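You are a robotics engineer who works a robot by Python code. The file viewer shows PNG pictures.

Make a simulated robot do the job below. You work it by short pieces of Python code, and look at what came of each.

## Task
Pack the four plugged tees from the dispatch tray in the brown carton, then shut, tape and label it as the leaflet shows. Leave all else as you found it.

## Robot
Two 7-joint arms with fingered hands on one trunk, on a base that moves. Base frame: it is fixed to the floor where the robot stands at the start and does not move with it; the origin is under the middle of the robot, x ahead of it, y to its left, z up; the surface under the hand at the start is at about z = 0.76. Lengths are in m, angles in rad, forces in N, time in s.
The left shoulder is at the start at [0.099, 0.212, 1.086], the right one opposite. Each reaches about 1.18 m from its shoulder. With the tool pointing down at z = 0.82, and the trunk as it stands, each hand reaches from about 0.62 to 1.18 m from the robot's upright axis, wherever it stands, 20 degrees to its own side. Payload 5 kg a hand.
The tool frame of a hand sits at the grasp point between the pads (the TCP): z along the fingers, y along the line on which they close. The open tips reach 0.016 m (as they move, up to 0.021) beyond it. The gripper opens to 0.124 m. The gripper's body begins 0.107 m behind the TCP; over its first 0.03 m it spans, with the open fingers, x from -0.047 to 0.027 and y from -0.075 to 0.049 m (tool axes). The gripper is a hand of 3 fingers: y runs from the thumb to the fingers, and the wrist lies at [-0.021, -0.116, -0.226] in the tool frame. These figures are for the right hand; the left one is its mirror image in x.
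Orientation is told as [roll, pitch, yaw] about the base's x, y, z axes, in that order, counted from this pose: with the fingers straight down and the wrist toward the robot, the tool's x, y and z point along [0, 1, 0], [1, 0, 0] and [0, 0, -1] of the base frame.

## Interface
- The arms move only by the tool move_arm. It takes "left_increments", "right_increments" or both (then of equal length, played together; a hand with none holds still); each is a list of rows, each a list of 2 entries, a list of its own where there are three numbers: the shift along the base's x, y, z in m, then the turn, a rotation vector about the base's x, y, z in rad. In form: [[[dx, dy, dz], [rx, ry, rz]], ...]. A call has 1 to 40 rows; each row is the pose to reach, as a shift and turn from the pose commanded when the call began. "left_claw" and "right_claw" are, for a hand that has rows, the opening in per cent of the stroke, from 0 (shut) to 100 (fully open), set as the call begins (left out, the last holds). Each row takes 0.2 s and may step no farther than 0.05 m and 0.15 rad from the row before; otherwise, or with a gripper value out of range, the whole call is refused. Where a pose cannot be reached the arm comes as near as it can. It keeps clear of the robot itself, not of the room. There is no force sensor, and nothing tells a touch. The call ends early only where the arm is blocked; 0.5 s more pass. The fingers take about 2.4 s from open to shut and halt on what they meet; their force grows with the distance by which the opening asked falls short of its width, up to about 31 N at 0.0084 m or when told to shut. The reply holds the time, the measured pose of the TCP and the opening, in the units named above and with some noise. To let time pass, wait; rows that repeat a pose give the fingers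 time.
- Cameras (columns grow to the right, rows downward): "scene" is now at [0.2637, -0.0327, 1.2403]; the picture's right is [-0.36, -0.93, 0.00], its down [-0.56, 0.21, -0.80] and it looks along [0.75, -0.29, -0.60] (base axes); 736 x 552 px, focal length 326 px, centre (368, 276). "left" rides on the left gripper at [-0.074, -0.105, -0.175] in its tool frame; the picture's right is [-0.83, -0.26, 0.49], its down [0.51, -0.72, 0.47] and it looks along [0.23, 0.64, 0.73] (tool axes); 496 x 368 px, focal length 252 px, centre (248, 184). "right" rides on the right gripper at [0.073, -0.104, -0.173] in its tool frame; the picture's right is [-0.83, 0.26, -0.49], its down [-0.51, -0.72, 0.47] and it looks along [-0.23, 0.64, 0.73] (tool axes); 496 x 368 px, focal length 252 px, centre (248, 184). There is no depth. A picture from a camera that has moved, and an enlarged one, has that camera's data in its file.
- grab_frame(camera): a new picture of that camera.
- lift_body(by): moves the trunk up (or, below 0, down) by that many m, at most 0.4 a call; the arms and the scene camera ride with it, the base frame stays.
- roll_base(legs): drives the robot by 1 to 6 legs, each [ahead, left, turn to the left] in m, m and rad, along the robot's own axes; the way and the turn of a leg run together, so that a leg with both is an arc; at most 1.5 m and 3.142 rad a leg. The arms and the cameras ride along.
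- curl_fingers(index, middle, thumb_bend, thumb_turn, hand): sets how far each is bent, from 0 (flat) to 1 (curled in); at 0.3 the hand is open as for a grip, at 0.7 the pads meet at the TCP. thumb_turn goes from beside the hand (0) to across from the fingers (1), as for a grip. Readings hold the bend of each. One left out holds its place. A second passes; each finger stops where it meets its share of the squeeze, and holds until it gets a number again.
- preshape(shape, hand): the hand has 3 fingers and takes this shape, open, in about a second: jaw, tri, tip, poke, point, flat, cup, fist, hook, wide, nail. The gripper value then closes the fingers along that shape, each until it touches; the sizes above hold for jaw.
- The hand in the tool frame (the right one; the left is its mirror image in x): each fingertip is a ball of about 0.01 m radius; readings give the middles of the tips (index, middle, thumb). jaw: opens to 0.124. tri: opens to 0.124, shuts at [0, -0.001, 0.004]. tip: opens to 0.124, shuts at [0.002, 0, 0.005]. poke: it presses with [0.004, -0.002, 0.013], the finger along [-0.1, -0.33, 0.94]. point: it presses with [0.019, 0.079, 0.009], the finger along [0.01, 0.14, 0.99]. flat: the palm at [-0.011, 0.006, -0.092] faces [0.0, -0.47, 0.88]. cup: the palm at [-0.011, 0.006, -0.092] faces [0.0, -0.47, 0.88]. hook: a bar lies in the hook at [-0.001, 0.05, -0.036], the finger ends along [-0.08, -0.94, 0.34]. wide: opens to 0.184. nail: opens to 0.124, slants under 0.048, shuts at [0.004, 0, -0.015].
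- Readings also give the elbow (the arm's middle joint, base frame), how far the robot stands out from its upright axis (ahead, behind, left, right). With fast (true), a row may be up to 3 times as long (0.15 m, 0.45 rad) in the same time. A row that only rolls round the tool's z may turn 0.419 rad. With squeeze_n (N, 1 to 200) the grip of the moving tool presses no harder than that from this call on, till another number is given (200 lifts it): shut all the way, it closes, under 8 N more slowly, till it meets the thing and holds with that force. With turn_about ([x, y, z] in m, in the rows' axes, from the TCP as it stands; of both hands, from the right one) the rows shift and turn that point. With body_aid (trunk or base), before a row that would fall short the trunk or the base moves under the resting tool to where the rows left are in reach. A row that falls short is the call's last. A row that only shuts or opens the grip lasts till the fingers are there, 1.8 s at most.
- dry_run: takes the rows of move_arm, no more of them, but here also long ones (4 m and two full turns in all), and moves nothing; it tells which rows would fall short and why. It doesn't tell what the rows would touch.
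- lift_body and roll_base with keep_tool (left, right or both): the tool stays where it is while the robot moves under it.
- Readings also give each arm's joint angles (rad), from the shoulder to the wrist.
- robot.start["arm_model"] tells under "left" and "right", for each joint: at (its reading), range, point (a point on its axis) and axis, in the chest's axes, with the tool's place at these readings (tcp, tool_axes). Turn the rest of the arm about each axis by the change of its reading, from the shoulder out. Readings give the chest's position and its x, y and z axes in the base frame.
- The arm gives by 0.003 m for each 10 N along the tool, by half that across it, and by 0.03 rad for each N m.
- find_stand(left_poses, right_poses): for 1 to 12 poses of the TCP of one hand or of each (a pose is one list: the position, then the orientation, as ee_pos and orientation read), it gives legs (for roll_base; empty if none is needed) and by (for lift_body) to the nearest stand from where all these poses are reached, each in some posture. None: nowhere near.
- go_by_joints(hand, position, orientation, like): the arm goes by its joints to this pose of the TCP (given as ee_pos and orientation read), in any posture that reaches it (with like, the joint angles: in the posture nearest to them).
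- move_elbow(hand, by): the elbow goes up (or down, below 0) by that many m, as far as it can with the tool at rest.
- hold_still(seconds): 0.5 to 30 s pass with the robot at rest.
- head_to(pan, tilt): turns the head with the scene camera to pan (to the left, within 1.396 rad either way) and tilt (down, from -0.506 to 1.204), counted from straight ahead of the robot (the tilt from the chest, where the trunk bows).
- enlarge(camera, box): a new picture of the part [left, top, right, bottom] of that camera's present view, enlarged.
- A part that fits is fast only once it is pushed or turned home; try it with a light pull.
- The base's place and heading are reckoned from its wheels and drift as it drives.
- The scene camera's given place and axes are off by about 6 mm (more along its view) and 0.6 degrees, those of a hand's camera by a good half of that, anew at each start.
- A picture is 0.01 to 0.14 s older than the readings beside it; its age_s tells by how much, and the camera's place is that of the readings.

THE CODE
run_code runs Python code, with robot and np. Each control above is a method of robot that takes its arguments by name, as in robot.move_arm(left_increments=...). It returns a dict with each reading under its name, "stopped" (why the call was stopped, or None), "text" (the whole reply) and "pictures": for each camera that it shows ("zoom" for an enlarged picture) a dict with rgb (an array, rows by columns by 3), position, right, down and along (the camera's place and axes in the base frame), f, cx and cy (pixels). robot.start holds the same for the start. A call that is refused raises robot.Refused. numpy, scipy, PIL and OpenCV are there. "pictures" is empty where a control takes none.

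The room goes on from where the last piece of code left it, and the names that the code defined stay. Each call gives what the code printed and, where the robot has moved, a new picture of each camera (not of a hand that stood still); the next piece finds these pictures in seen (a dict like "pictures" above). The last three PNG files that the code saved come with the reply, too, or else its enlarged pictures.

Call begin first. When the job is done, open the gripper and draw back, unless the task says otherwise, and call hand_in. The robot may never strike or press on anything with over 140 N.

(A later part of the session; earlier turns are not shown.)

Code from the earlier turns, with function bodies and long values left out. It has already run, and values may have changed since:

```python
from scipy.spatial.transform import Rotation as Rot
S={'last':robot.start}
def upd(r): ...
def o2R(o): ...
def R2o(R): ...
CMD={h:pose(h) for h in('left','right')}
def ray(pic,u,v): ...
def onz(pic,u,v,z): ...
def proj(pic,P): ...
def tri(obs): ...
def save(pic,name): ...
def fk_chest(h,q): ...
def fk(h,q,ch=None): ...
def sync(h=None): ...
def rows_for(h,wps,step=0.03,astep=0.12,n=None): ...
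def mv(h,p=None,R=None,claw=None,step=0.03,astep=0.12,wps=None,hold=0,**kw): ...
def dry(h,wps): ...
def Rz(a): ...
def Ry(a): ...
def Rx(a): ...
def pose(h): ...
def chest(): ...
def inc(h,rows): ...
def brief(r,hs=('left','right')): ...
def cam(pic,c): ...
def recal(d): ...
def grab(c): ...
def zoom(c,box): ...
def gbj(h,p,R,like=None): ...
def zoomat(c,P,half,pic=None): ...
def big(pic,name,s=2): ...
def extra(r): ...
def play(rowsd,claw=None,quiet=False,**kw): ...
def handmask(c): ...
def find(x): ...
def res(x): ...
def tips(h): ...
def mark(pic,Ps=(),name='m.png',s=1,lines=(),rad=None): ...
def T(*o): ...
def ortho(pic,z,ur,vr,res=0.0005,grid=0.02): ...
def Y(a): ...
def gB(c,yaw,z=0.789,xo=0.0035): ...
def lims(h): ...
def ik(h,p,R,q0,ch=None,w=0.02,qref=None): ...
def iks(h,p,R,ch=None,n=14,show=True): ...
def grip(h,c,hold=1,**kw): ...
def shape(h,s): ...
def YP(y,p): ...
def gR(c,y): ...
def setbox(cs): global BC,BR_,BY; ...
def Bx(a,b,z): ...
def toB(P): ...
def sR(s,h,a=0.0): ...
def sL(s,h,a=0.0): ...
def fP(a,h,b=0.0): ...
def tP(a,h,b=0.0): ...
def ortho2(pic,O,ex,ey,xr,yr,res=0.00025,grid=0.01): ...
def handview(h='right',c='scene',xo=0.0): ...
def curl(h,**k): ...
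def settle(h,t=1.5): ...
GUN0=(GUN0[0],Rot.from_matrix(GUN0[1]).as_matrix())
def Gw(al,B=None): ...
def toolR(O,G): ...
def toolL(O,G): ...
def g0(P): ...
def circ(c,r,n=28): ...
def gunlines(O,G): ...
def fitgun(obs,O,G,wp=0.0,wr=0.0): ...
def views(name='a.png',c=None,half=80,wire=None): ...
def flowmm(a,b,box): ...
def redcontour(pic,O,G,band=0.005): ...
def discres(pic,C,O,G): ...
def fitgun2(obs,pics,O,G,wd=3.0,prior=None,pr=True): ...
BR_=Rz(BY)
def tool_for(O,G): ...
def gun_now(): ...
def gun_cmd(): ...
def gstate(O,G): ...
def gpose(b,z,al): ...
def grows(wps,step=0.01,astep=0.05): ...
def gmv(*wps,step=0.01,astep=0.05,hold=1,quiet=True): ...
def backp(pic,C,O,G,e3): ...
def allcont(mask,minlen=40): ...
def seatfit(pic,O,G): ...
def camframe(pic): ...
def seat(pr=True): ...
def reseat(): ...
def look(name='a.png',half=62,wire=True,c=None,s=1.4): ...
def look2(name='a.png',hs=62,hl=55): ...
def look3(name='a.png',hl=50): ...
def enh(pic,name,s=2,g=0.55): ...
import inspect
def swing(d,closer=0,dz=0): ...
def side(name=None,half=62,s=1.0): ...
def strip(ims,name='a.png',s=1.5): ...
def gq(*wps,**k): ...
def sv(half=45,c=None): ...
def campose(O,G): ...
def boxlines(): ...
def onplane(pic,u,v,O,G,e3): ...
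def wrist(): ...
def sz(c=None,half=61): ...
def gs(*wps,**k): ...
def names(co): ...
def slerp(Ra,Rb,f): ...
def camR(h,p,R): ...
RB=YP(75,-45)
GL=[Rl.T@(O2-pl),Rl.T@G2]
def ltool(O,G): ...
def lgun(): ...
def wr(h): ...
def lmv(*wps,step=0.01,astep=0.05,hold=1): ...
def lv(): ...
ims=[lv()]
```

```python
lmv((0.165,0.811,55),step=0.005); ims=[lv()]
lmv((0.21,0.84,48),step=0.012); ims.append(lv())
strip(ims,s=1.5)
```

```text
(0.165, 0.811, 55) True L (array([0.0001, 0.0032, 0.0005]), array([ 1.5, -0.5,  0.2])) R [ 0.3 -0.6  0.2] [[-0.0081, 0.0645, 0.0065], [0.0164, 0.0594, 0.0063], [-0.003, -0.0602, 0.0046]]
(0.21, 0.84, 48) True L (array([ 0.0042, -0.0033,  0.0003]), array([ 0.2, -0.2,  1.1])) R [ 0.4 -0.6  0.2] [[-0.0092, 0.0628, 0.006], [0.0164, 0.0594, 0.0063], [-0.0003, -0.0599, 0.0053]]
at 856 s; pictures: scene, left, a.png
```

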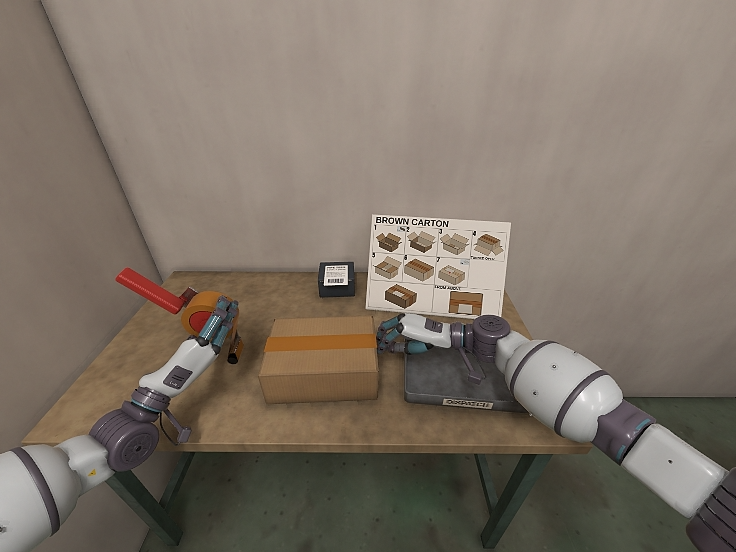

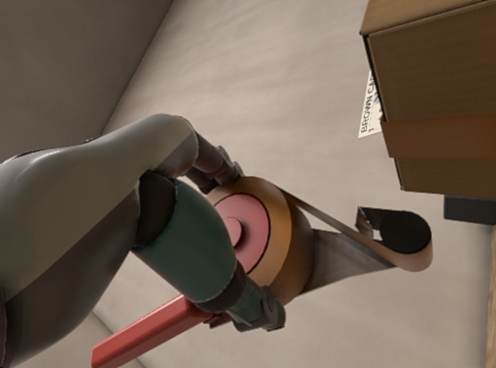

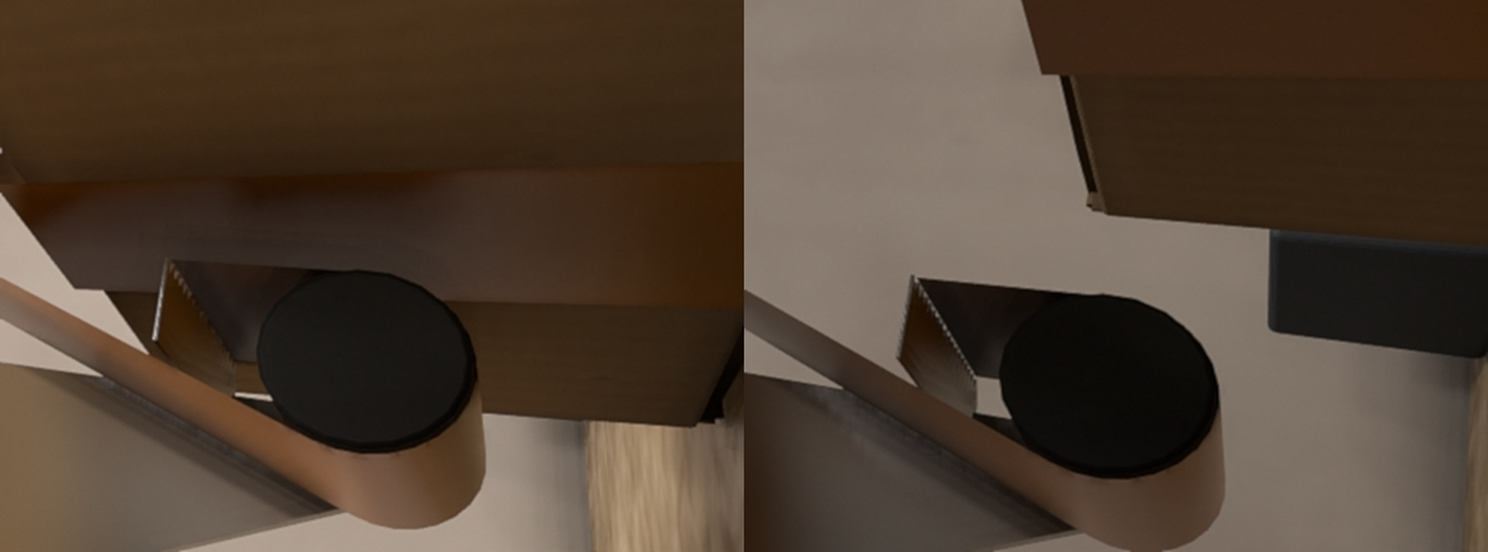

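```python
mv('right',wps=[(Bx(0,-0.18,0.84),RB),(Bx(0,-0.22,0.93),RB)],step=0.02)
pl,Rl=CMD['left']; pG3,RG3=toolL(*GUN0); pG3=pG3+[-0.002,0,0]
wp=[(np.array([0.61,0.40,0.985]),Rl),(np.array([0.66,0.43,0.985]),slerp(Rl,RG3,0.3)),(np.array([0.74,0.47,0.94]),slerp(Rl,RG3,0.65)),(pG3+[0,0,0.06],RG3)]
t=dry('left',wp+[(pG3,RG3)]); print(t)
if t.startswith('every'):
    mv('left',wps=wp,step=0.02,astep=0.07,hold=1); print(S['last']['left_fingertips'])
    Og,Gg=lgun(); z=zoomat('scene',Og+Gg@[0.14,0.04,0],90); mark(z,[],'a.png',1.3,gunlines(Og,Gg))
```

```text
right p [ 0.6225 -0.0936  0.9292] o [-0.008 -0.779  1.315] w 0.0001 err [ 0.6 -1.5 -0.8] [-0.008 -0.004  0.   ] elb [ 0.172 -0.498  1.045] q [1.213, 0.747, -0.925, 1.367, 2.452, -0.852, -1.504]
every row is in reach
left fingertips at the last pose, as now bent (base frame): [[0.967, 0.259, 0.787], [0.965, 0.284, 0.787], [0.845, 0.284, 0.788]]
left p [0.8051 0.4996 0.8529] o [-0.002 -0.001  0.129] w 0.1079 err [ 2.8 -0.5  0.9] [-0.002 -0.001  0.001] elb [0.251 0.504 1.155] q [1.606, 0.684, -1.264, 0.794, 1.15, -0.792, 0.286]
[[-0.0082, 0.0609, 0.0055], [0.0146, 0.0607, 0.0053], [0.0005, -0.0602, 0.0044]]
at 864 s; pictures: scene, right, left, a.png
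```

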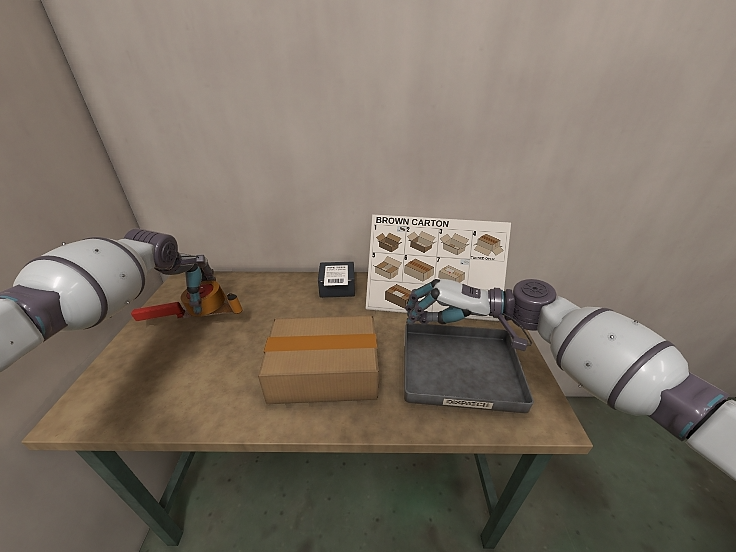

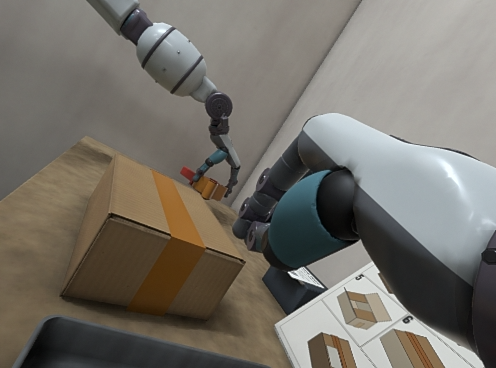

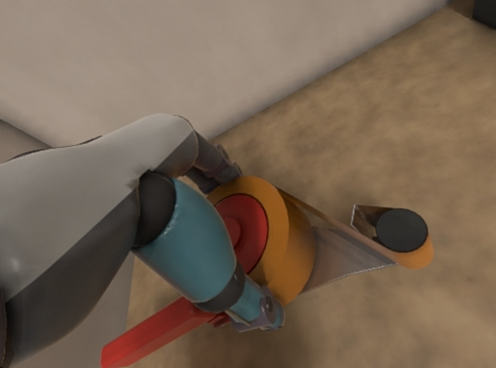

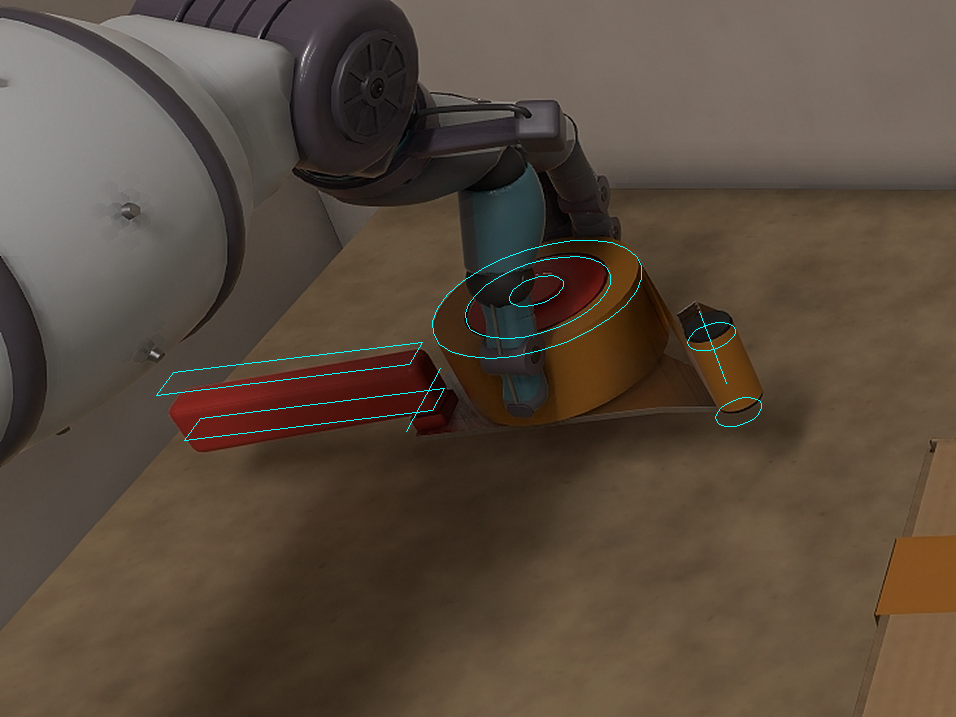

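```python
mv('left',pG3+[0,0,0.025],RG3,step=0.012)
mv('left',pG3+[0,0,0.002],RG3,step=0.004,hold=2); print(S['last']['left_fingertips'])
grip('left',100,hold=2); settle('left',1.5)
mv('left',pG3+[0,0,0.06],RG3,step=0.012); mv('left',pG3+[-0.02,0.0,0.15],RG3,hold=1)
z=zoomat('scene',GUN0[0]+GUN0[1]@[0.14,0.04,0],90); mark(z,[],'a.png',1.3,gunlines(*GUN0));
```

```text
left p [0.8042 0.4997 0.8187] o [-0.001 -0.003  0.129] w 0.1074 err [ 1.8 -0.4  1.7] [-0.001 -0.003  0.001] elb [0.252 0.492 1.137] q [1.567, 0.654, -1.25, 0.74, 1.148, -0.747, 0.26]
left p [0.8024 0.4994 0.7972] o [0.012 0.    0.129] w 0.1074 err [ 0.1 -0.7  3.2] [0.012 0.002 0.001] elb [0.255 0.483 1.133] q [1.562, 0.63, -1.279, 0.693, 1.162, -0.714, 0.248]
[[-0.0085, 0.0614, 0.0061], [0.017, 0.0584, 0.0067], [-0.0004, -0.0599, 0.0058]]
left p [0.8034 0.5003 0.7951] o [ 0.002 -0.002  0.128] w 0.123 err [1.  0.3 1.1] [ 0.002 -0.002 -0.   ] elb [0.255 0.481 1.13 ] q [1.555, 0.632, -1.272, 0.691, 1.175, -0.707, 0.237]
  tips [[-0.0072, 0.0706, 0.0036], [0.0153, 0.0714, 0.0047], [0.0004, -0.0728, 0.0025]] bend [0.29, 0.3, 0.3, 0.97]
     settled [0.31, 0.3, 0.34, 0.97] [[-0.008, 0.0699, 0.0039], [0.0153, 0.0714, 0.0047], [-0.0002, -0.0725, 0.0021]]
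left p [0.803  0.5006 0.8546] o [ 0.002 -0.002  0.129] w 0.1164 err [0.7 0.5 2.6] [ 0.002 -0.002  0.001] elb [0.248 0.508 1.149] q [1.599, 0.695, -1.255, 0.813, 1.134, -0.798, 0.297]
left p [0.7824 0.4999 0.9426] o [ 0.002 -0.002  0.129] w 0.1164 err [ 0.  -0.2  0.6] [ 0.002 -0.002  0.001] elb [0.225 0.551 1.19 ] q [1.682, 0.803, -1.279, 1.014, 1.127, -0.922, 0.387]
at 874 s; pictures: scene, left, a.png
```

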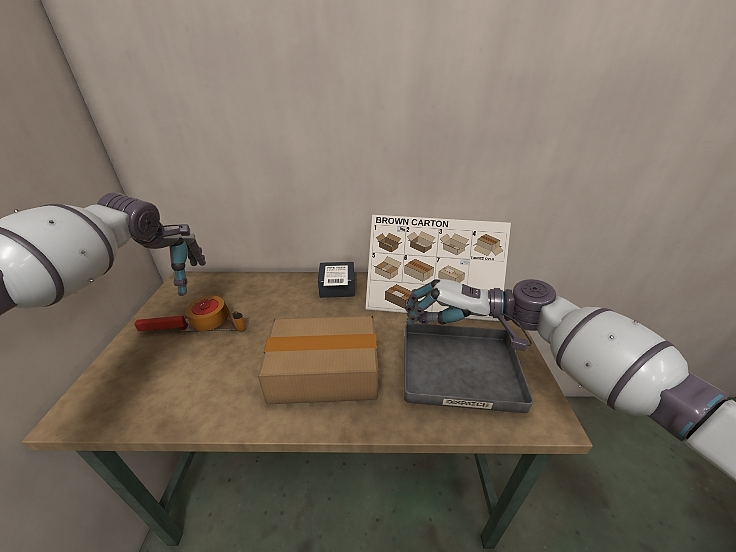

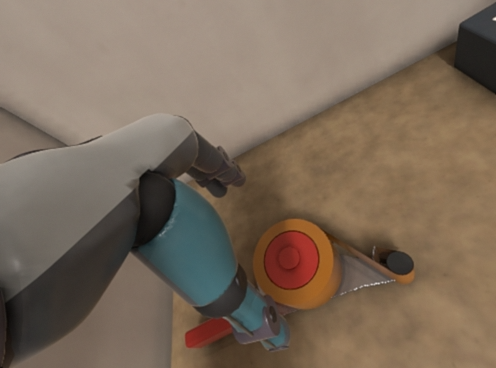

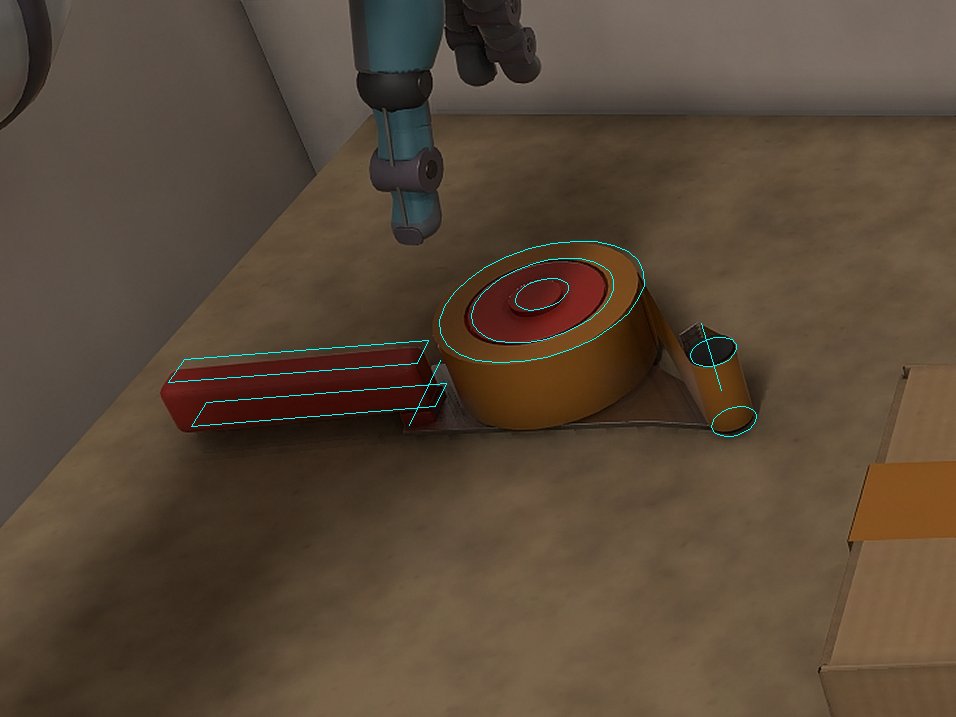

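```python
pv,Rv=np.array([0.93,0.25,0.90]),YP(-55,-40)
c=camR('left',pv,Rv); print(c['position'],proj(c,np.array([0.93,0.115,0.83])))
pl,Rl=CMD['left']
wp=[(np.array([0.85,0.38,0.96]),slerp(Rl,Rv,0.5)),(pv,Rv)]
t=dry('left',wp); print(t)
if t.startswith('every'):
    mv('left',wps=wp,claw=0,hold=1)
    zl=zoomat('left',np.array([0.94,0.115,0.81]),75); enh(zl,'a.png',2)
    zd=zoom('scene',[296,248,380,311]); enh(zd,'b.png',1.5)
```

```text
[0.757  0.3667 0.9693] [339.3388 214.1653]
left hand would fall short: row 5, 6 (row 5: the arm is stretched; short by 0.027 m and 0.105 rad; the last pose is in reach with the trunk moved by -0.25 m; with body_aid the robot looks for a place from which the rows are in reach)
left fingertips at the last pose, as now bent (base frame): [[0.975, -0.053, 0.943], [0.999, -0.047, 0.943], [0.945, 0.052, 0.853]]
at 876 s; pictures: scene
```

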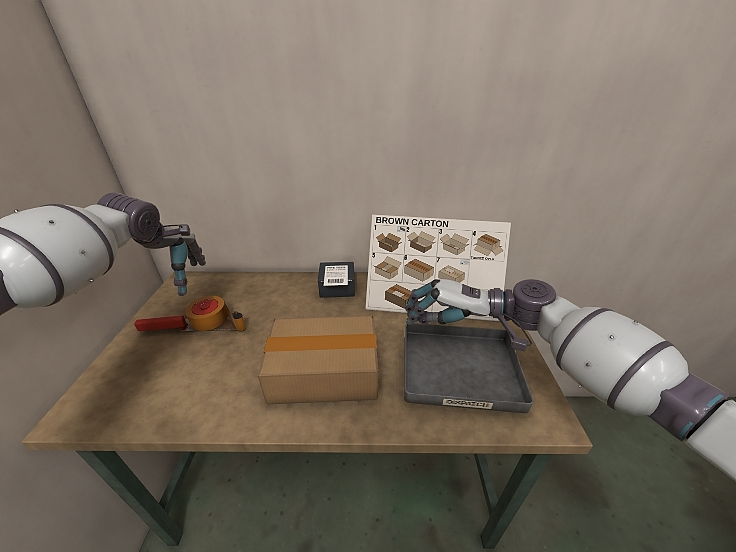

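```python
pv,Rv=np.array([0.885,0.26,0.89]),YP(-42,-42)
c=camR('left',pv,Rv); print(c['position'],proj(c,np.array([0.93,0.115,0.83])))
pl,Rl=CMD['left']
wp=[(np.array([0.83,0.38,0.96]),slerp(Rl,Rv,0.5)),(pv,Rv)]
t=dry('left',wp); print(t)
if t.startswith('every'):
    mv('left',wps=wp,claw=0,hold=1)
    zl=zoomat('left',np.array([0.94,0.115,0.81]),80); enh(zl,'a.png',2)
    zd=zoom('scene',[296,248,380,311]); enh(zd,'b.png',1.5)
```

```text
[0.6884 0.3364 0.9525] [334.2945 205.7848]
every row is in reach
left fingertips at the last pose, as now bent (base frame): [[0.946, -0.027, 0.934], [0.967, -0.015, 0.935], [0.894, 0.066, 0.842]]
left p [0.885  0.2583 0.8893] o [ 0.    -0.732 -0.73 ] w 0.0646 err [ 0.  -1.7 -0.7] [0.001 0.001 0.003] elb [0.297 0.364 1.088] q [1.464, 0.319, -0.538, 0.387, 2.098, -0.831, -1.634]
at 882 s; pictures: scene, left, a.png, b.png
```

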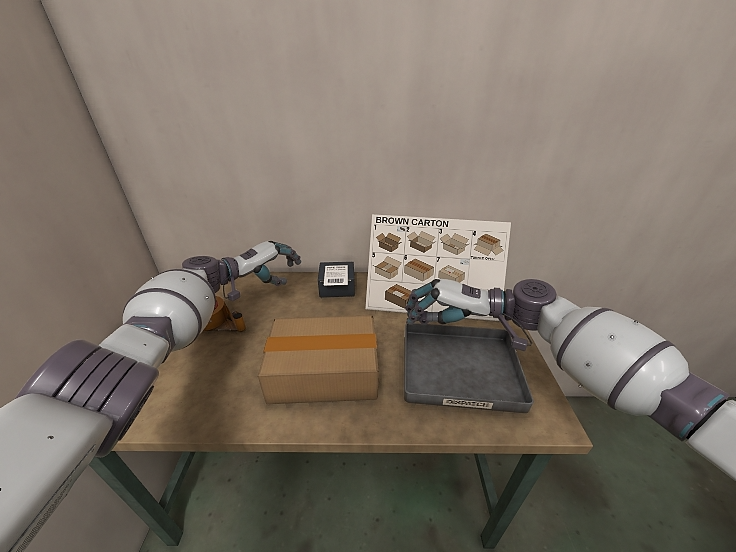

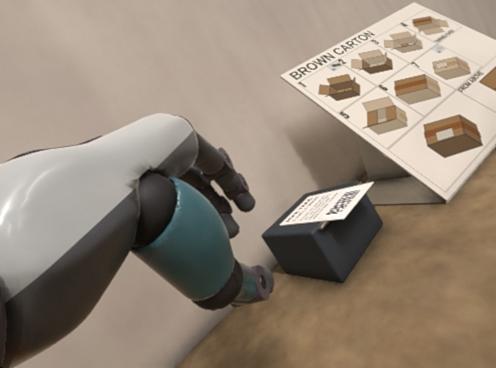

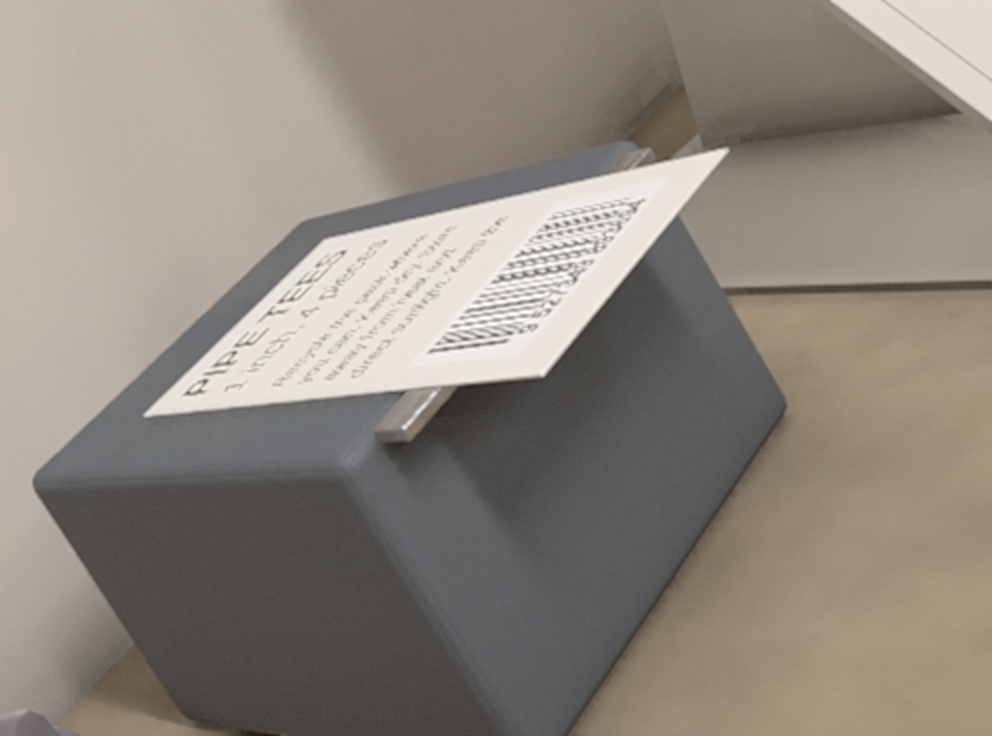

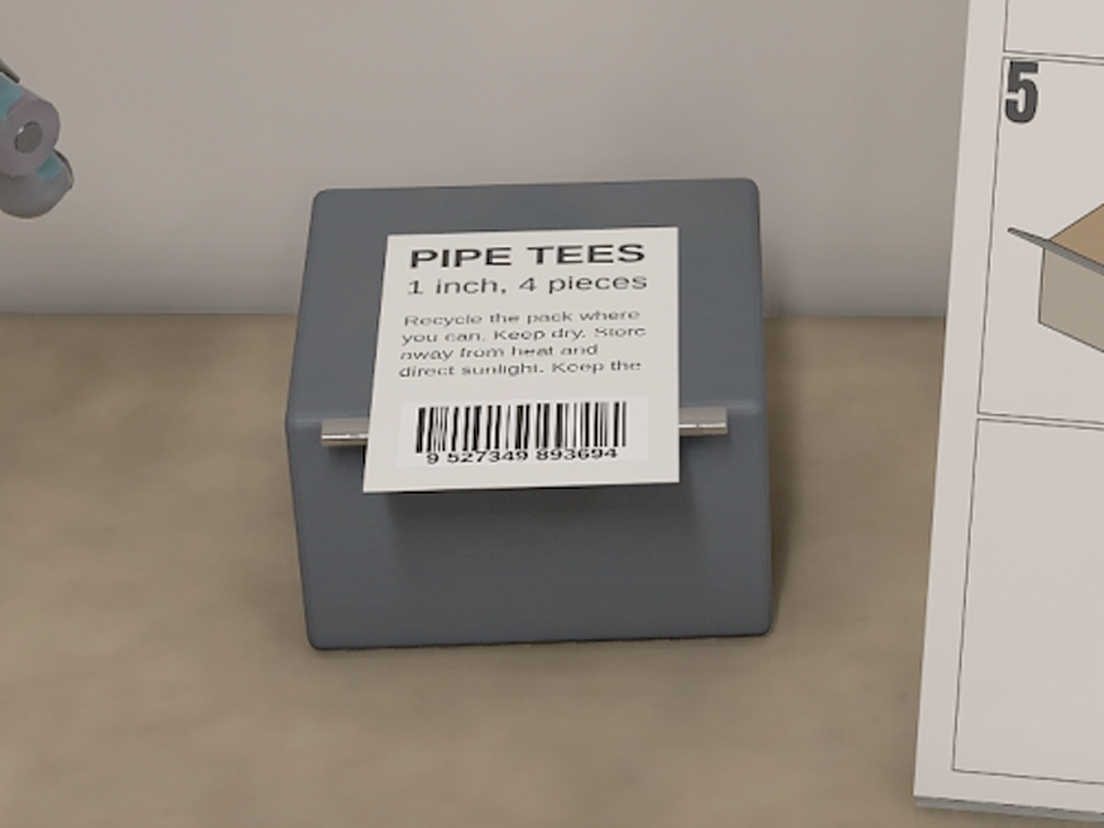

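```python
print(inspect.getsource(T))
pts=dict(FL=((388,236),(143,414)),FR=((678,228),(323,238)),NL=((363,492),(545,375)),NR=((679,482),(729,148)),barL=((321,443),(408,441)),dNL=((288,420),(345,465)),dFL=((315,193),(37,482)),dBR=((771,632),(785,408)))
LP={}
for k,(s_,l_) in pts.items():
    print(k,end=' '); LP[k]=T((zd,1.5,*s_),(zl,2,*l_))
print({k:np.round(v,4) for k,v in LP.items()})
```

```text
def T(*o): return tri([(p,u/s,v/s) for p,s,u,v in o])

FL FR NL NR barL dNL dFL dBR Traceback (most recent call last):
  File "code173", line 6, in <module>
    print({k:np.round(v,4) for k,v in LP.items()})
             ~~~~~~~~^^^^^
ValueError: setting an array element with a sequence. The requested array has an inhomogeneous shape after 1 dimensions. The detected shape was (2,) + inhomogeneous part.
at 882 s; pictures: none, as the robot has not moved
```

```python
for k,v in LP.items(): print(k,np.round(v[0],4),np.round(v[1],4))
L={k:v[0] for k,v in LP.items()}
print('len',np.linalg.norm(L['FL']-L['NL']),np.linalg.norm(L['FR']-L['NR']),'wid',np.linalg.norm(L['FL']-L['FR']),np.linalg.norm(L['NL']-L['NR']))
d=(L['FL']-L['NL']+L['FR']-L['NR']); print('yaw',np.degrees(np.arctan2(d[1],d[0])),'pitch',np.degrees(np.arcsin(d[2]/np.linalg.norm(d))))
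print(chest())
```

```text
FL [0.9963 0.1632 0.8363] [1.4 1.2]
FR [1.0014 0.0871 0.8361] [2.1 1.6]
NL [0.8828 0.1562 0.8353] [0.7 0.8]
NR [0.8877 0.0801 0.8354] [1.3 1.3]
barL [0.9075 0.1697 0.8321] [0.3 0.4]
dNL [0.9152 0.1788 0.8336] [0.5 0.5]
dFL [1.0195 0.1853 0.8339] [0.8 0.7]
dBR [0.9246 0.061  0.7603] [0.4 0.4]
len 0.113706883307061 0.11390515912864951 wid 0.07619984048355781 0.07621448779671604
yaw 3.539411691156618 pitch 0.4272155090975707
(array([-0.134,  0.014,  1.292]), array([[ 0.9201, -0.0088,  0.3916],
       [ 0.008 ,  1.    ,  0.0034],
       [-0.3916,  0.    ,  0.9201]]))
at 882 s; pictures: none, as the robot has not moved
```

```python
LN=(L['NL']+L['NR'])/2; LF=(L['FL']+L['FR'])/2; ld=np.r_[(LF-LN)[:2],0]; ld/=np.linalg.norm(ld)
RP=np.array([np.cross([0,0,-1],ld),[0,0,-1],ld]).T
pP=LN+0.007*ld+RP[:,0]*(-0.002); pP[2]=0.8352
def placeR(th):
    t=np.radians(th); z=np.array([0,-np.cos(t),-np.sin(t)]); y=np.array([0,np.sin(t),-np.cos(t)]); return BR_@np.array([np.cross(y,z),y,z]).T
iks('left',pP,RP,n=24); iks('left',pP+[-0.06,0,0.15],RP,n=24); iks('left',Bx(-0.047,0.025,0.935),placeR(40),n=24); iks('left',Bx(-0.047,0.045,0.90),placeR(20),n=24)
print(S['last']['left_joint angles'])
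```

```text
code175:6: UserWarning: Gimbal lock detected. Setting third angle to zero since it is not possible to uniquely determine all angles.
  iks('left',pP,RP,n=24); iks('left',pP+[-0.06,0,0.15],RP,n=24); iks('left',Bx(-0.047,0.025,0.935),placeR(40),n=24); iks('left',Bx(-0.047,0.045,0.90),placeR(20),n=24)
pose [0.892 0.121 0.835] [3.08 1.57 0.  ]
   q [ 1.62  0.24 -1.7   0.87  0.44 -0.68 -1.77] margin 0.64 elb [0.32 0.31 1.12] wr [0.67 0.09 0.95]
   q [ 1.44  0.22 -1.24  0.87  0.24 -0.75 -2.05] margin 0.62 elb [0.3  0.3  1.05] wr [0.67 0.09 0.95]
   q [ 1.66  0.24 -1.79  0.87 -2.67  0.66  1.43] margin 0.20 elb [0.33 0.31 1.13] wr [0.67 0.09 0.95]
   q [ 1.15 -0.17 -0.04  0.87  2.81  0.72  0.29] margin 0.05 elb [0.23 0.15 0.96] wr [0.67 0.09 0.95]
pose [0.832 0.121 0.985] [3.08 1.57 0.  ]
   q [ 1.6   0.44 -1.37  1.36  0.4  -1.06 -1.96] margin 0.84 elb [0.3  0.4  1.13] wr [0.61 0.09 1.1 ]
   q [ 1.76  0.45 -1.63  1.36 -2.64  0.99  1.35] margin 0.22 elb [0.32 0.41 1.19] wr [0.61 0.09 1.1 ]
   q [ 1.06 -0.2  -0.06  1.36  2.86  1.12  0.16] margin 0.00 elb [0.2  0.13 0.94] wr [0.61 0.09 1.1 ]
pose [0.56  0.15  0.935] [0.   0.87 1.63]
   q [ 1.92  0.83 -1.74  1.7  -1.49  1.19 -0.67] margin 0.81 elb [0.23 0.56 1.26] wr [0.53 0.25 1.17]
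   q [ 1.63  0.82 -1.33  1.7  -1.66  1.4  -0.67] margin 0.60 elb [0.21 0.55 1.17] wr [0.53 0.25 1.17]
   q [ 1.43  0.76 -1.06  1.7   1.35 -1.56  2.44] margin 0.45 elb [0.2  0.54 1.11] wr [0.53 0.25 1.17]
   q [-0.86  2.44  0.87  1.7   1.94 -0.89  2.39] margin 0.13 elb [0.25 0.52 1.38] wr [0.53 0.25 1.17]
pose [0.559 0.17  0.9  ] [0.   1.22 1.63]
   q [ 1.76  0.93 -1.69  1.63  1.93 -0.93  2.12] margin 0.88 elb [0.18 0.59 1.21] wr [0.53 0.34 1.09]
   q [ 1.81  0.93 -1.76  1.63 -1.18  0.9  -1.04] margin 0.80 elb [0.19 0.59 1.23] wr [0.53 0.34 1.09]
   q [ 1.23  0.84 -0.91  1.63 -1.58  1.3  -0.95] margin 0.71 elb [0.15 0.56 1.07] wr [0.53 0.34 1.09]
   q [ 1.07  0.72 -0.64  1.63  1.41 -1.47  2.17] margin 0.54 elb [0.13 0.53 1.01] wr [0.53 0.34 1.09]
[1.464, 0.319, -0.538, 0.387, 2.098, -0.831, -1.634]
at 882 s; pictures: none, as the robot has not moved
```

```python
import warnings; warnings.filterwarnings('ignore')
pr_,Rr_=CMD['right']; mv('right',np.array([0.64,-0.16,0.95]),YP(55,-35))
pl,Rl=CMD['left']
mv('left',np.array([0.78,0.28,1.06]),YP(-20,-50),claw=25)
gbj('left',pP+[-0.08,0.03,0.22],RP,like=[1.6,0.5,-1.37,1.45,0.4,-1.1,-1.96])
print(S['last']['left_fingertips'],S['last']['left_grip_width'])
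```

```text
right p [ 0.6393 -0.1606  0.9498] o [-0.003 -0.607  0.962] w 0.0001 err [-0.7 -0.6 -0.2] [-0.005  0.     0.   ] elb [ 0.138 -0.568  1.122] q [1.353, 0.96, -1.145, 1.595, 2.21, -0.431, -1.063]
left p [0.7796 0.2776 1.061 ] o [-0.005 -0.878 -0.344] w 0.0306 err [-0.4 -2.4  1. ] [-0.005 -0.004  0.001] elb [0.182 0.597 1.238] q [1.833, 0.944, -1.726, 1.538, 2.368, 0.332, -0.829]
left p [0.8115 0.1501 1.0563] o [-3.039  1.566  0.163] w 0.0303 err [0. 0. 0.] [0. 0. 0.] elb [0.293 0.444 1.152] q [1.651, 0.534, -1.321, 1.499, 0.473, -1.143, -2.005]
[[-0.0089, 0.0257, 0.0047], [0.0153, 0.0252, 0.0047], [-0.0004, -0.0259, 0.0038]] 0.0303
at 892 s; pictures: scene, right, left
```

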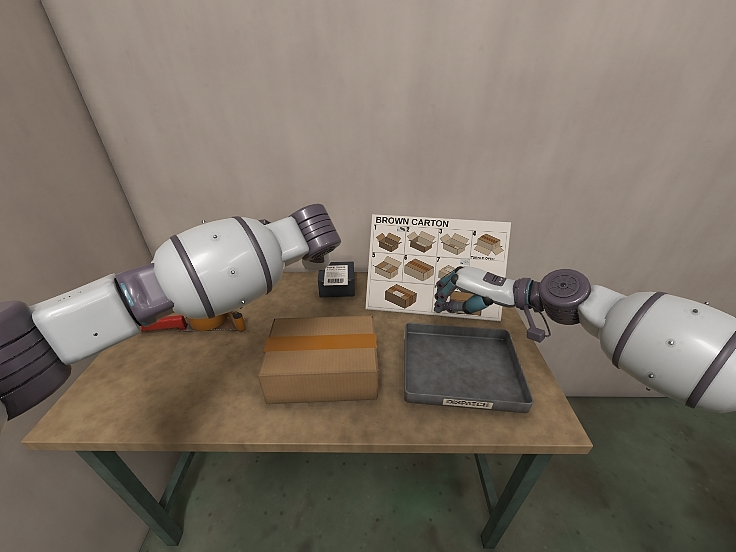

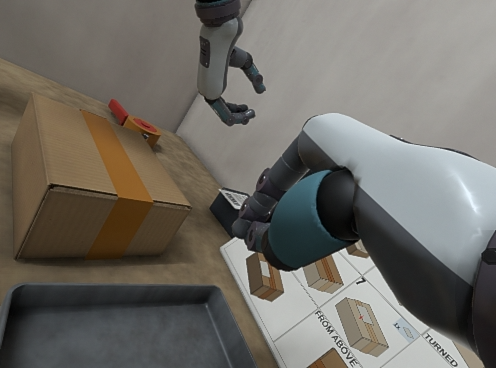

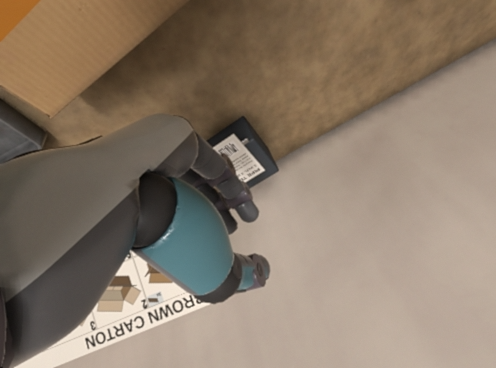

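```python
mv('right',np.array([0.67,-0.17,0.95]),YP(45,-42),hold=1)
pl,Rl=pose('left'); r=zoomat('right',pl+Rl@[0,-0.03,-0.11],110)
def tgrid(pl,Rl):
    Ls=[]
    for y in(-0.1,-0.05,0,0.05): Ls.append([pl+Rl@[0.01,y,z] for z in(0.02,-0.3)])
    for z in(0,-0.05,-0.1,-0.15,-0.2,-0.25): Ls.append([pl+Rl@[0.01,y,z] for y in(-0.15,0.07)])
    return Ls
mark(r,[pl+Rl@[0.01,-0.03,-0.192]],'a.png',2,tgrid(pl,Rl));
```

```text
right p [ 0.6704 -0.1704  0.9487] o [-0.005 -0.73   0.787] w 0.0001 err [ 0.4 -0.4 -1.3] [-0.005 -0.    -0.002] elb [ 0.132 -0.563  1.092] q [1.246, 0.937, -1.051, 1.593, 2.227, -0.236, -1.098]
at 894 s; pictures: scene, right, a.png
```

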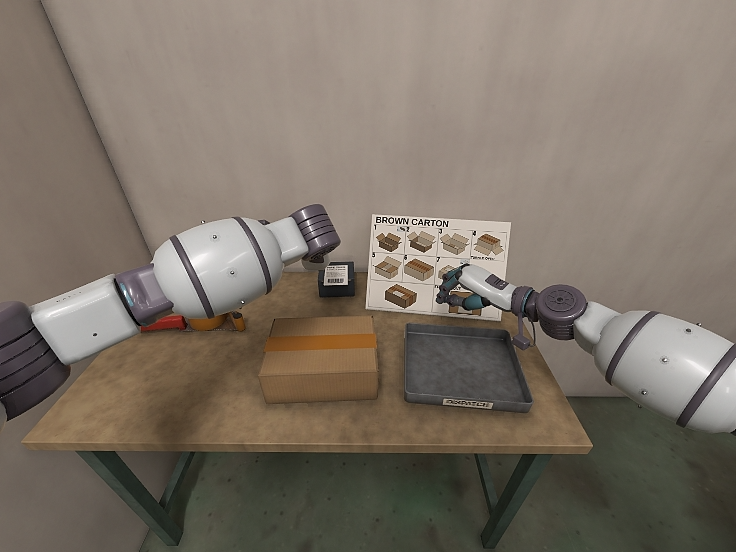

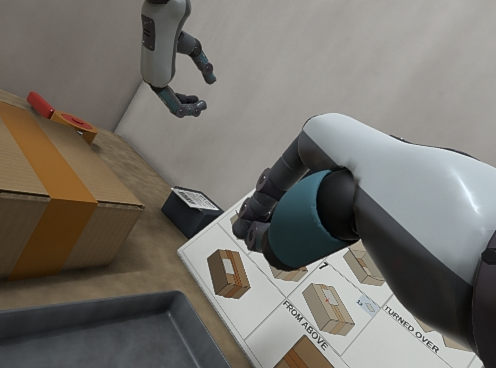

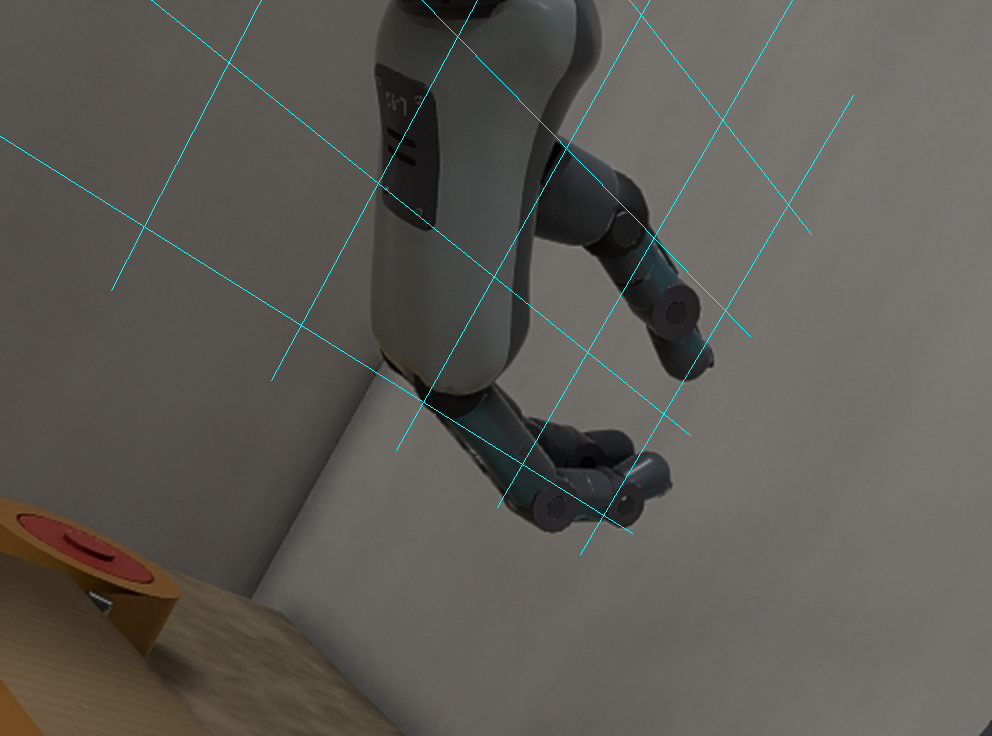

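```python
RP2=Rot.from_rotvec(np.radians(12)*np.cross([0,0,1],ld)).as_matrix()@RP; print(RP2.round(2))
wp=[(pP-0.04*ld+[0,0,0.10],RP2),(pP-0.037*ld+[0,0,0.03],RP2)]
t=dry('left',wp+[(pP-0.037*ld,RP2),(pP,RP2)]); print(t)
if t.startswith('every'):
    mv('left',wps=wp,claw=18); mv('left',pP-0.037*ld,RP2,step=0.01,hold=2)
    print(tips('left').round(4))
    r=zoomat('right',pP+[-0.06,0,0],100); enh(r,'a.png',2)
    l=zoomat('left',pP+[-0.01,0,0],70); mark(l,list(L[k] for k in('NL','NR','FL','FR')),'b.png',2)
```

```text
[[ 0.06 -0.21  0.98]
 [-1.   -0.01  0.06]
 [ 0.   -0.98 -0.21]]
every row is in reach
left fingertips at the last pose, as now bent (base frame): [[0.895, -0.104, 0.809], [0.89, -0.128, 0.809], [0.902, -0.114, 0.859]]
left p [0.8565 0.1167 0.8613] o [ 0.019  1.359 -3.061] w 0.0217 err [ 1.3 -1.6 -3.9] [-0.004  0.002  0.   ] elb [0.31  0.339 1.097] q [1.546, 0.309, -1.353, 1.042, 0.595, -0.962, -2.149]
left p [0.8547 0.1177 0.8327] o [ 0.017  1.359 -3.063] w 0.0221 err [-0.5 -0.6 -2.5] [-0.004  0.002  0.   ] elb [0.305 0.333 1.083] q [1.52, 0.293, -1.36, 0.997, 0.576, -0.92, -2.145]
[[0.8544 0.127  0.811 ]
 [0.8558 0.1027 0.8111]
 [0.8629 0.1187 0.8533]]
at 897 s; pictures: scene, left, a.png, b.png
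```

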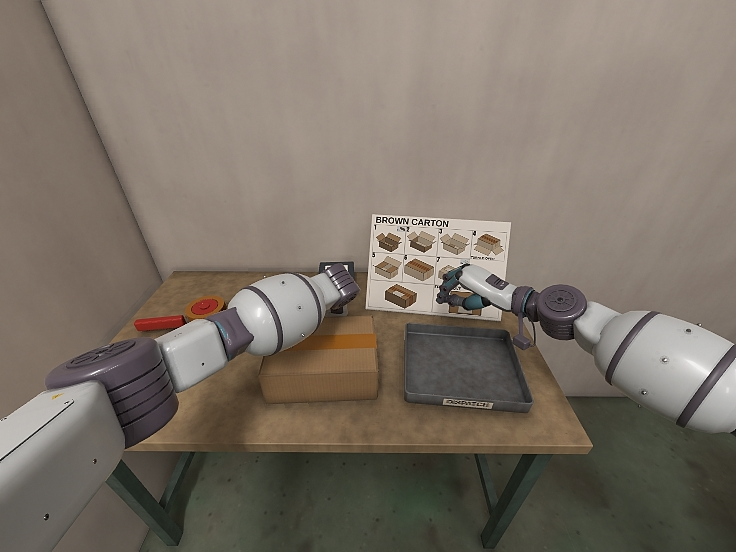

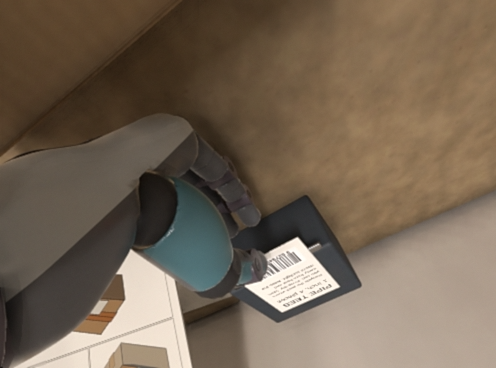

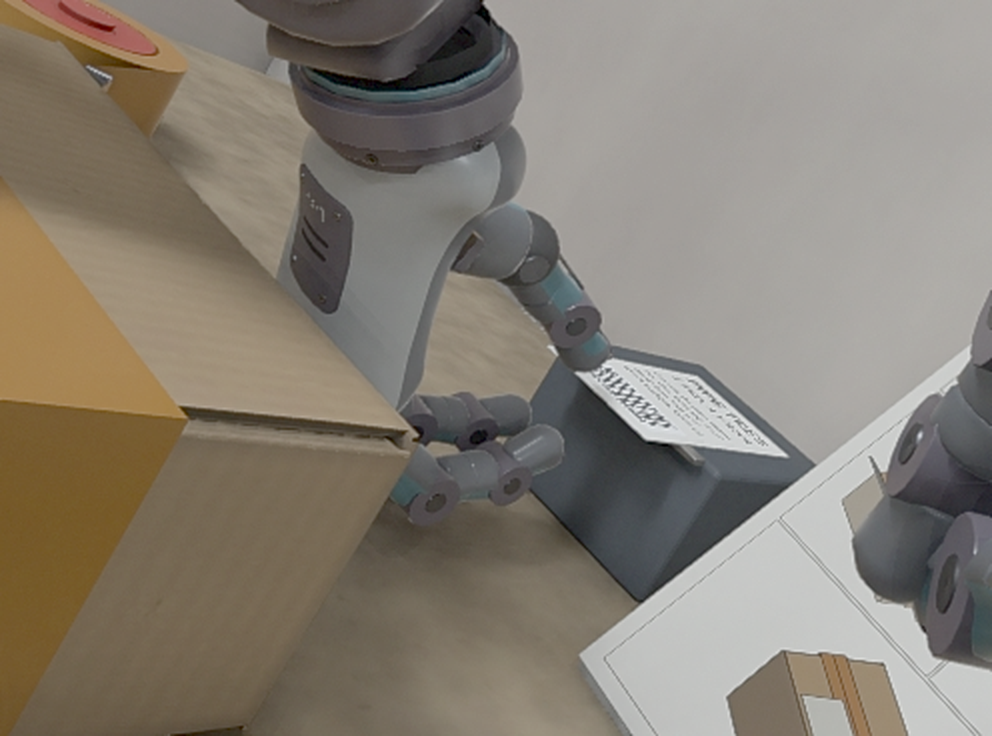

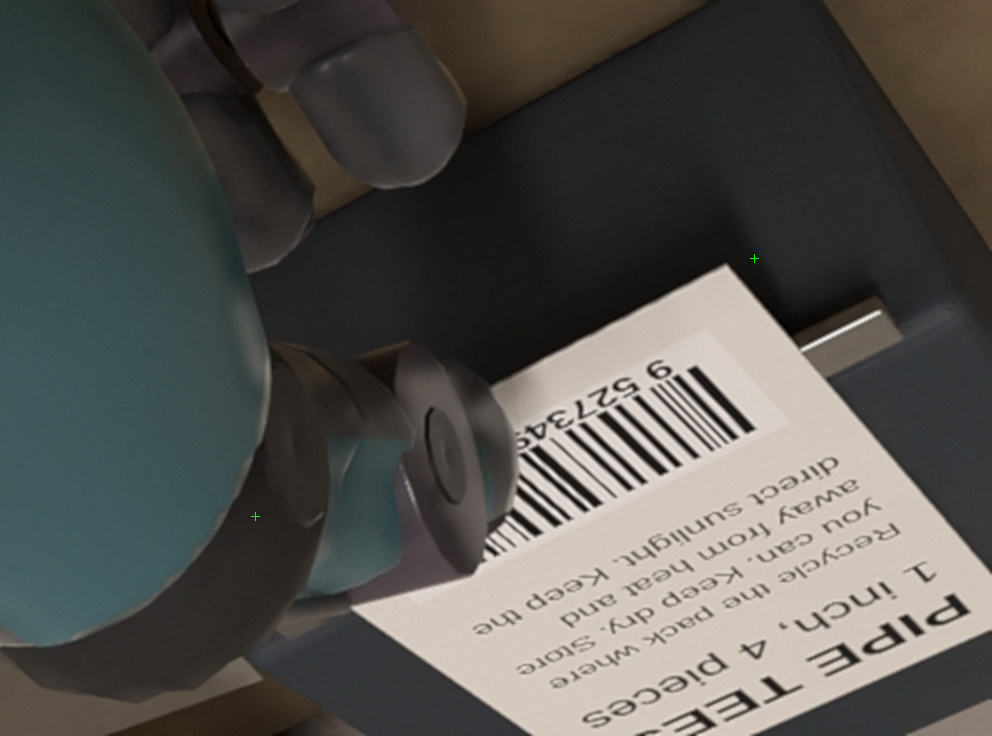

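```python
print('NL',T((l,2,727,264),(r,2,548,346))); print('NL',T((l,2,727,264),(zd,1.5,363,492))); print('NL',T((l,2,727,264),(zl,2,545,375)));print('NL',T((r,2,548,346),(zd,1.5,363,492)))
print('NR',T((r,2,645,441),(zd,1.5,679,482)),T((r,2,645,441),(zl,2,729,148)))
print('FR',T((r,2,787,457),(zd,1.5,678,228)))
mark(r,list(tips('left'))+[L[k] for k in('NL','NR','FR')],'a.png',2,rad=0.01);
mark(l,list(tips('left')),'b.png',2,rad=0.01);
```

```text
NL (array([0.8805, 0.153 , 0.8366]), [1.8, 0.5])
NL (array([0.8723, 0.1543, 0.8425]), [0.8, 0.5])
NL (array([0.8865, 0.1523, 0.8325]), [3.3, 2.5])
NL (array([0.8834, 0.1561, 0.8352]), [0.6, 1.5])
NR (array([0.8878, 0.0801, 0.8347]), [0.1, 0.1]) (array([0.8879, 0.08  , 0.8352]), [0.7, 1.5])
FR (array([0.9997, 0.0869, 0.8361]), [0.2, 0.5])
at 897 s; pictures: a.png, b.png
```

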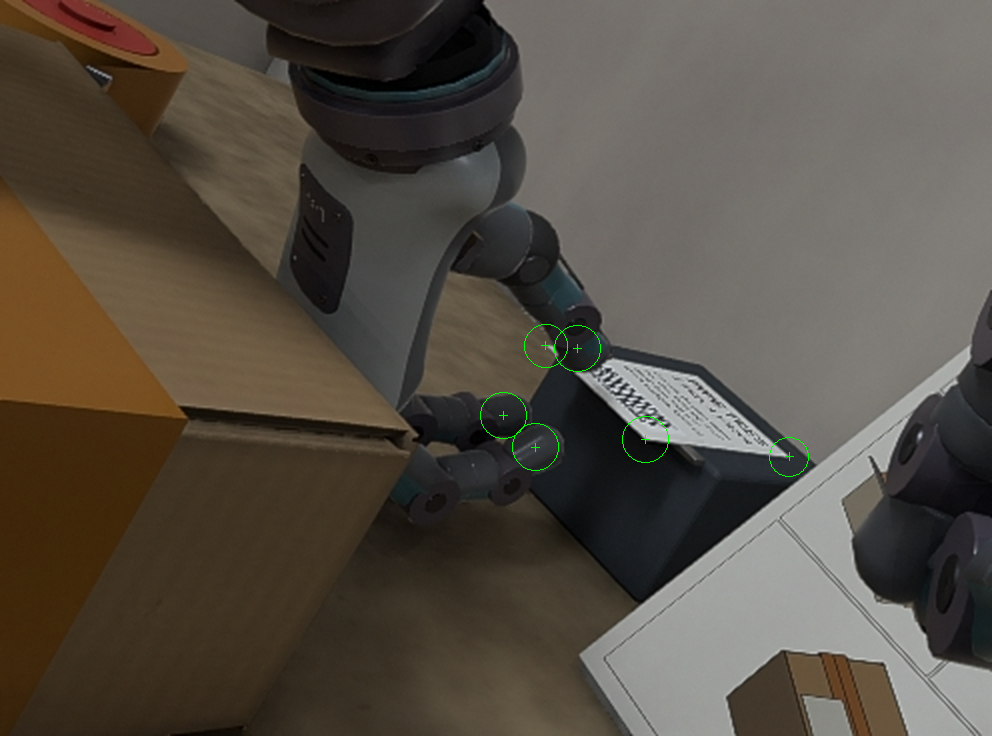

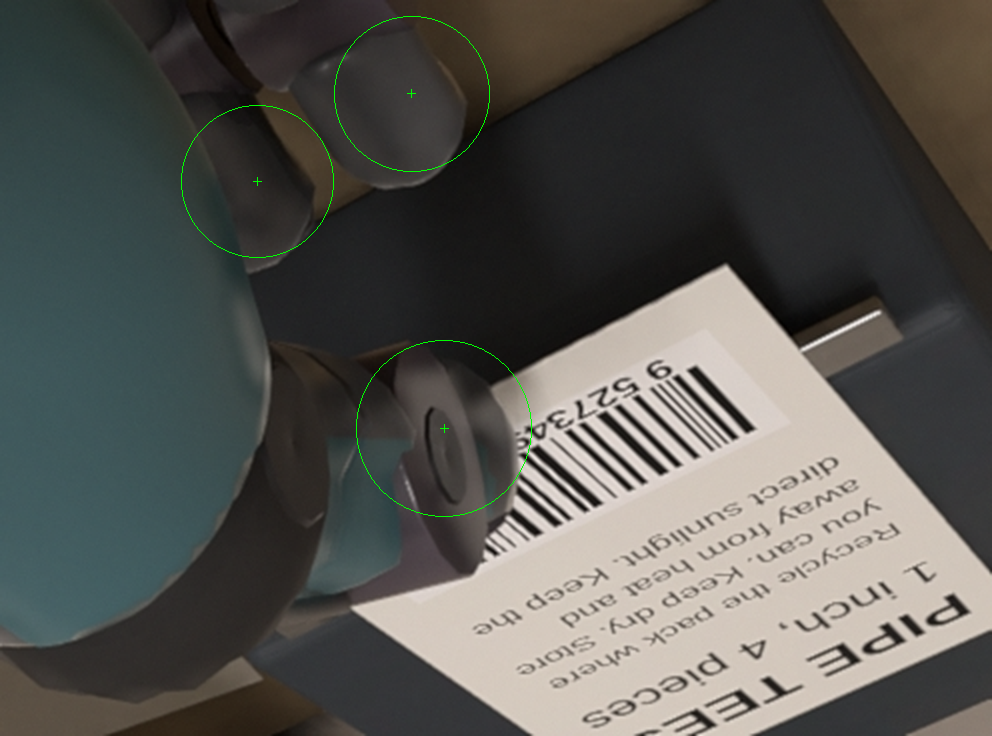

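```python
pP2=pP+0.0015*ld+[0,0,0.003]
mv('left',wps=[(pP2-0.03*ld,RP2),(pP2,RP2)],step=0.008,hold=2); print(tips('left').round(4))
grip('left',7,hold=2); settle('left',0.5); print(tips('left').round(4))
r=zoomat('right',pP,45); enh(r,'a.png',2)
```

```text
left p [0.894  0.1197 0.8367] o [ 0.02   1.358 -3.059] w 0.0221 err [ 0.3 -0.9 -1.5] [-0.004  0.003  0.001] elb [0.317 0.293 1.095] q [1.552, 0.204, -1.342, 0.791, 0.642, -0.843, -2.257]
[[0.8936 0.129  0.815 ]
 [0.895  0.1048 0.8151]
 [0.9023 0.1208 0.8573]]
left p [0.8938 0.1199 0.8366] o [ 0.016  1.357 -3.062] w 0.0074 err [ 0.2 -0.7 -1.6] [-0.004  0.004  0.002] elb [0.317 0.293 1.095] q [1.552, 0.204, -1.342, 0.792, 0.642, -0.843, -2.257]
  tips [[-0.0086, 0.014, 0.0049], [0.0151, 0.0143, 0.0048], [-0.0003, -0.0149, 0.0039]] bend [0.67, 0.67, 0.67, 1.0]
     settled [0.67, 0.67, 0.67, 1.0] [[-0.0086, 0.014, 0.0049], [0.0151, 0.0143, 0.0048], [-0.0003, -0.0149, 0.0039]]
[[0.8951 0.1287 0.8219]
 [0.8964 0.105  0.8217]
 [0.9007 0.1208 0.8503]]
at 900 s; pictures: scene, left, a.png
```

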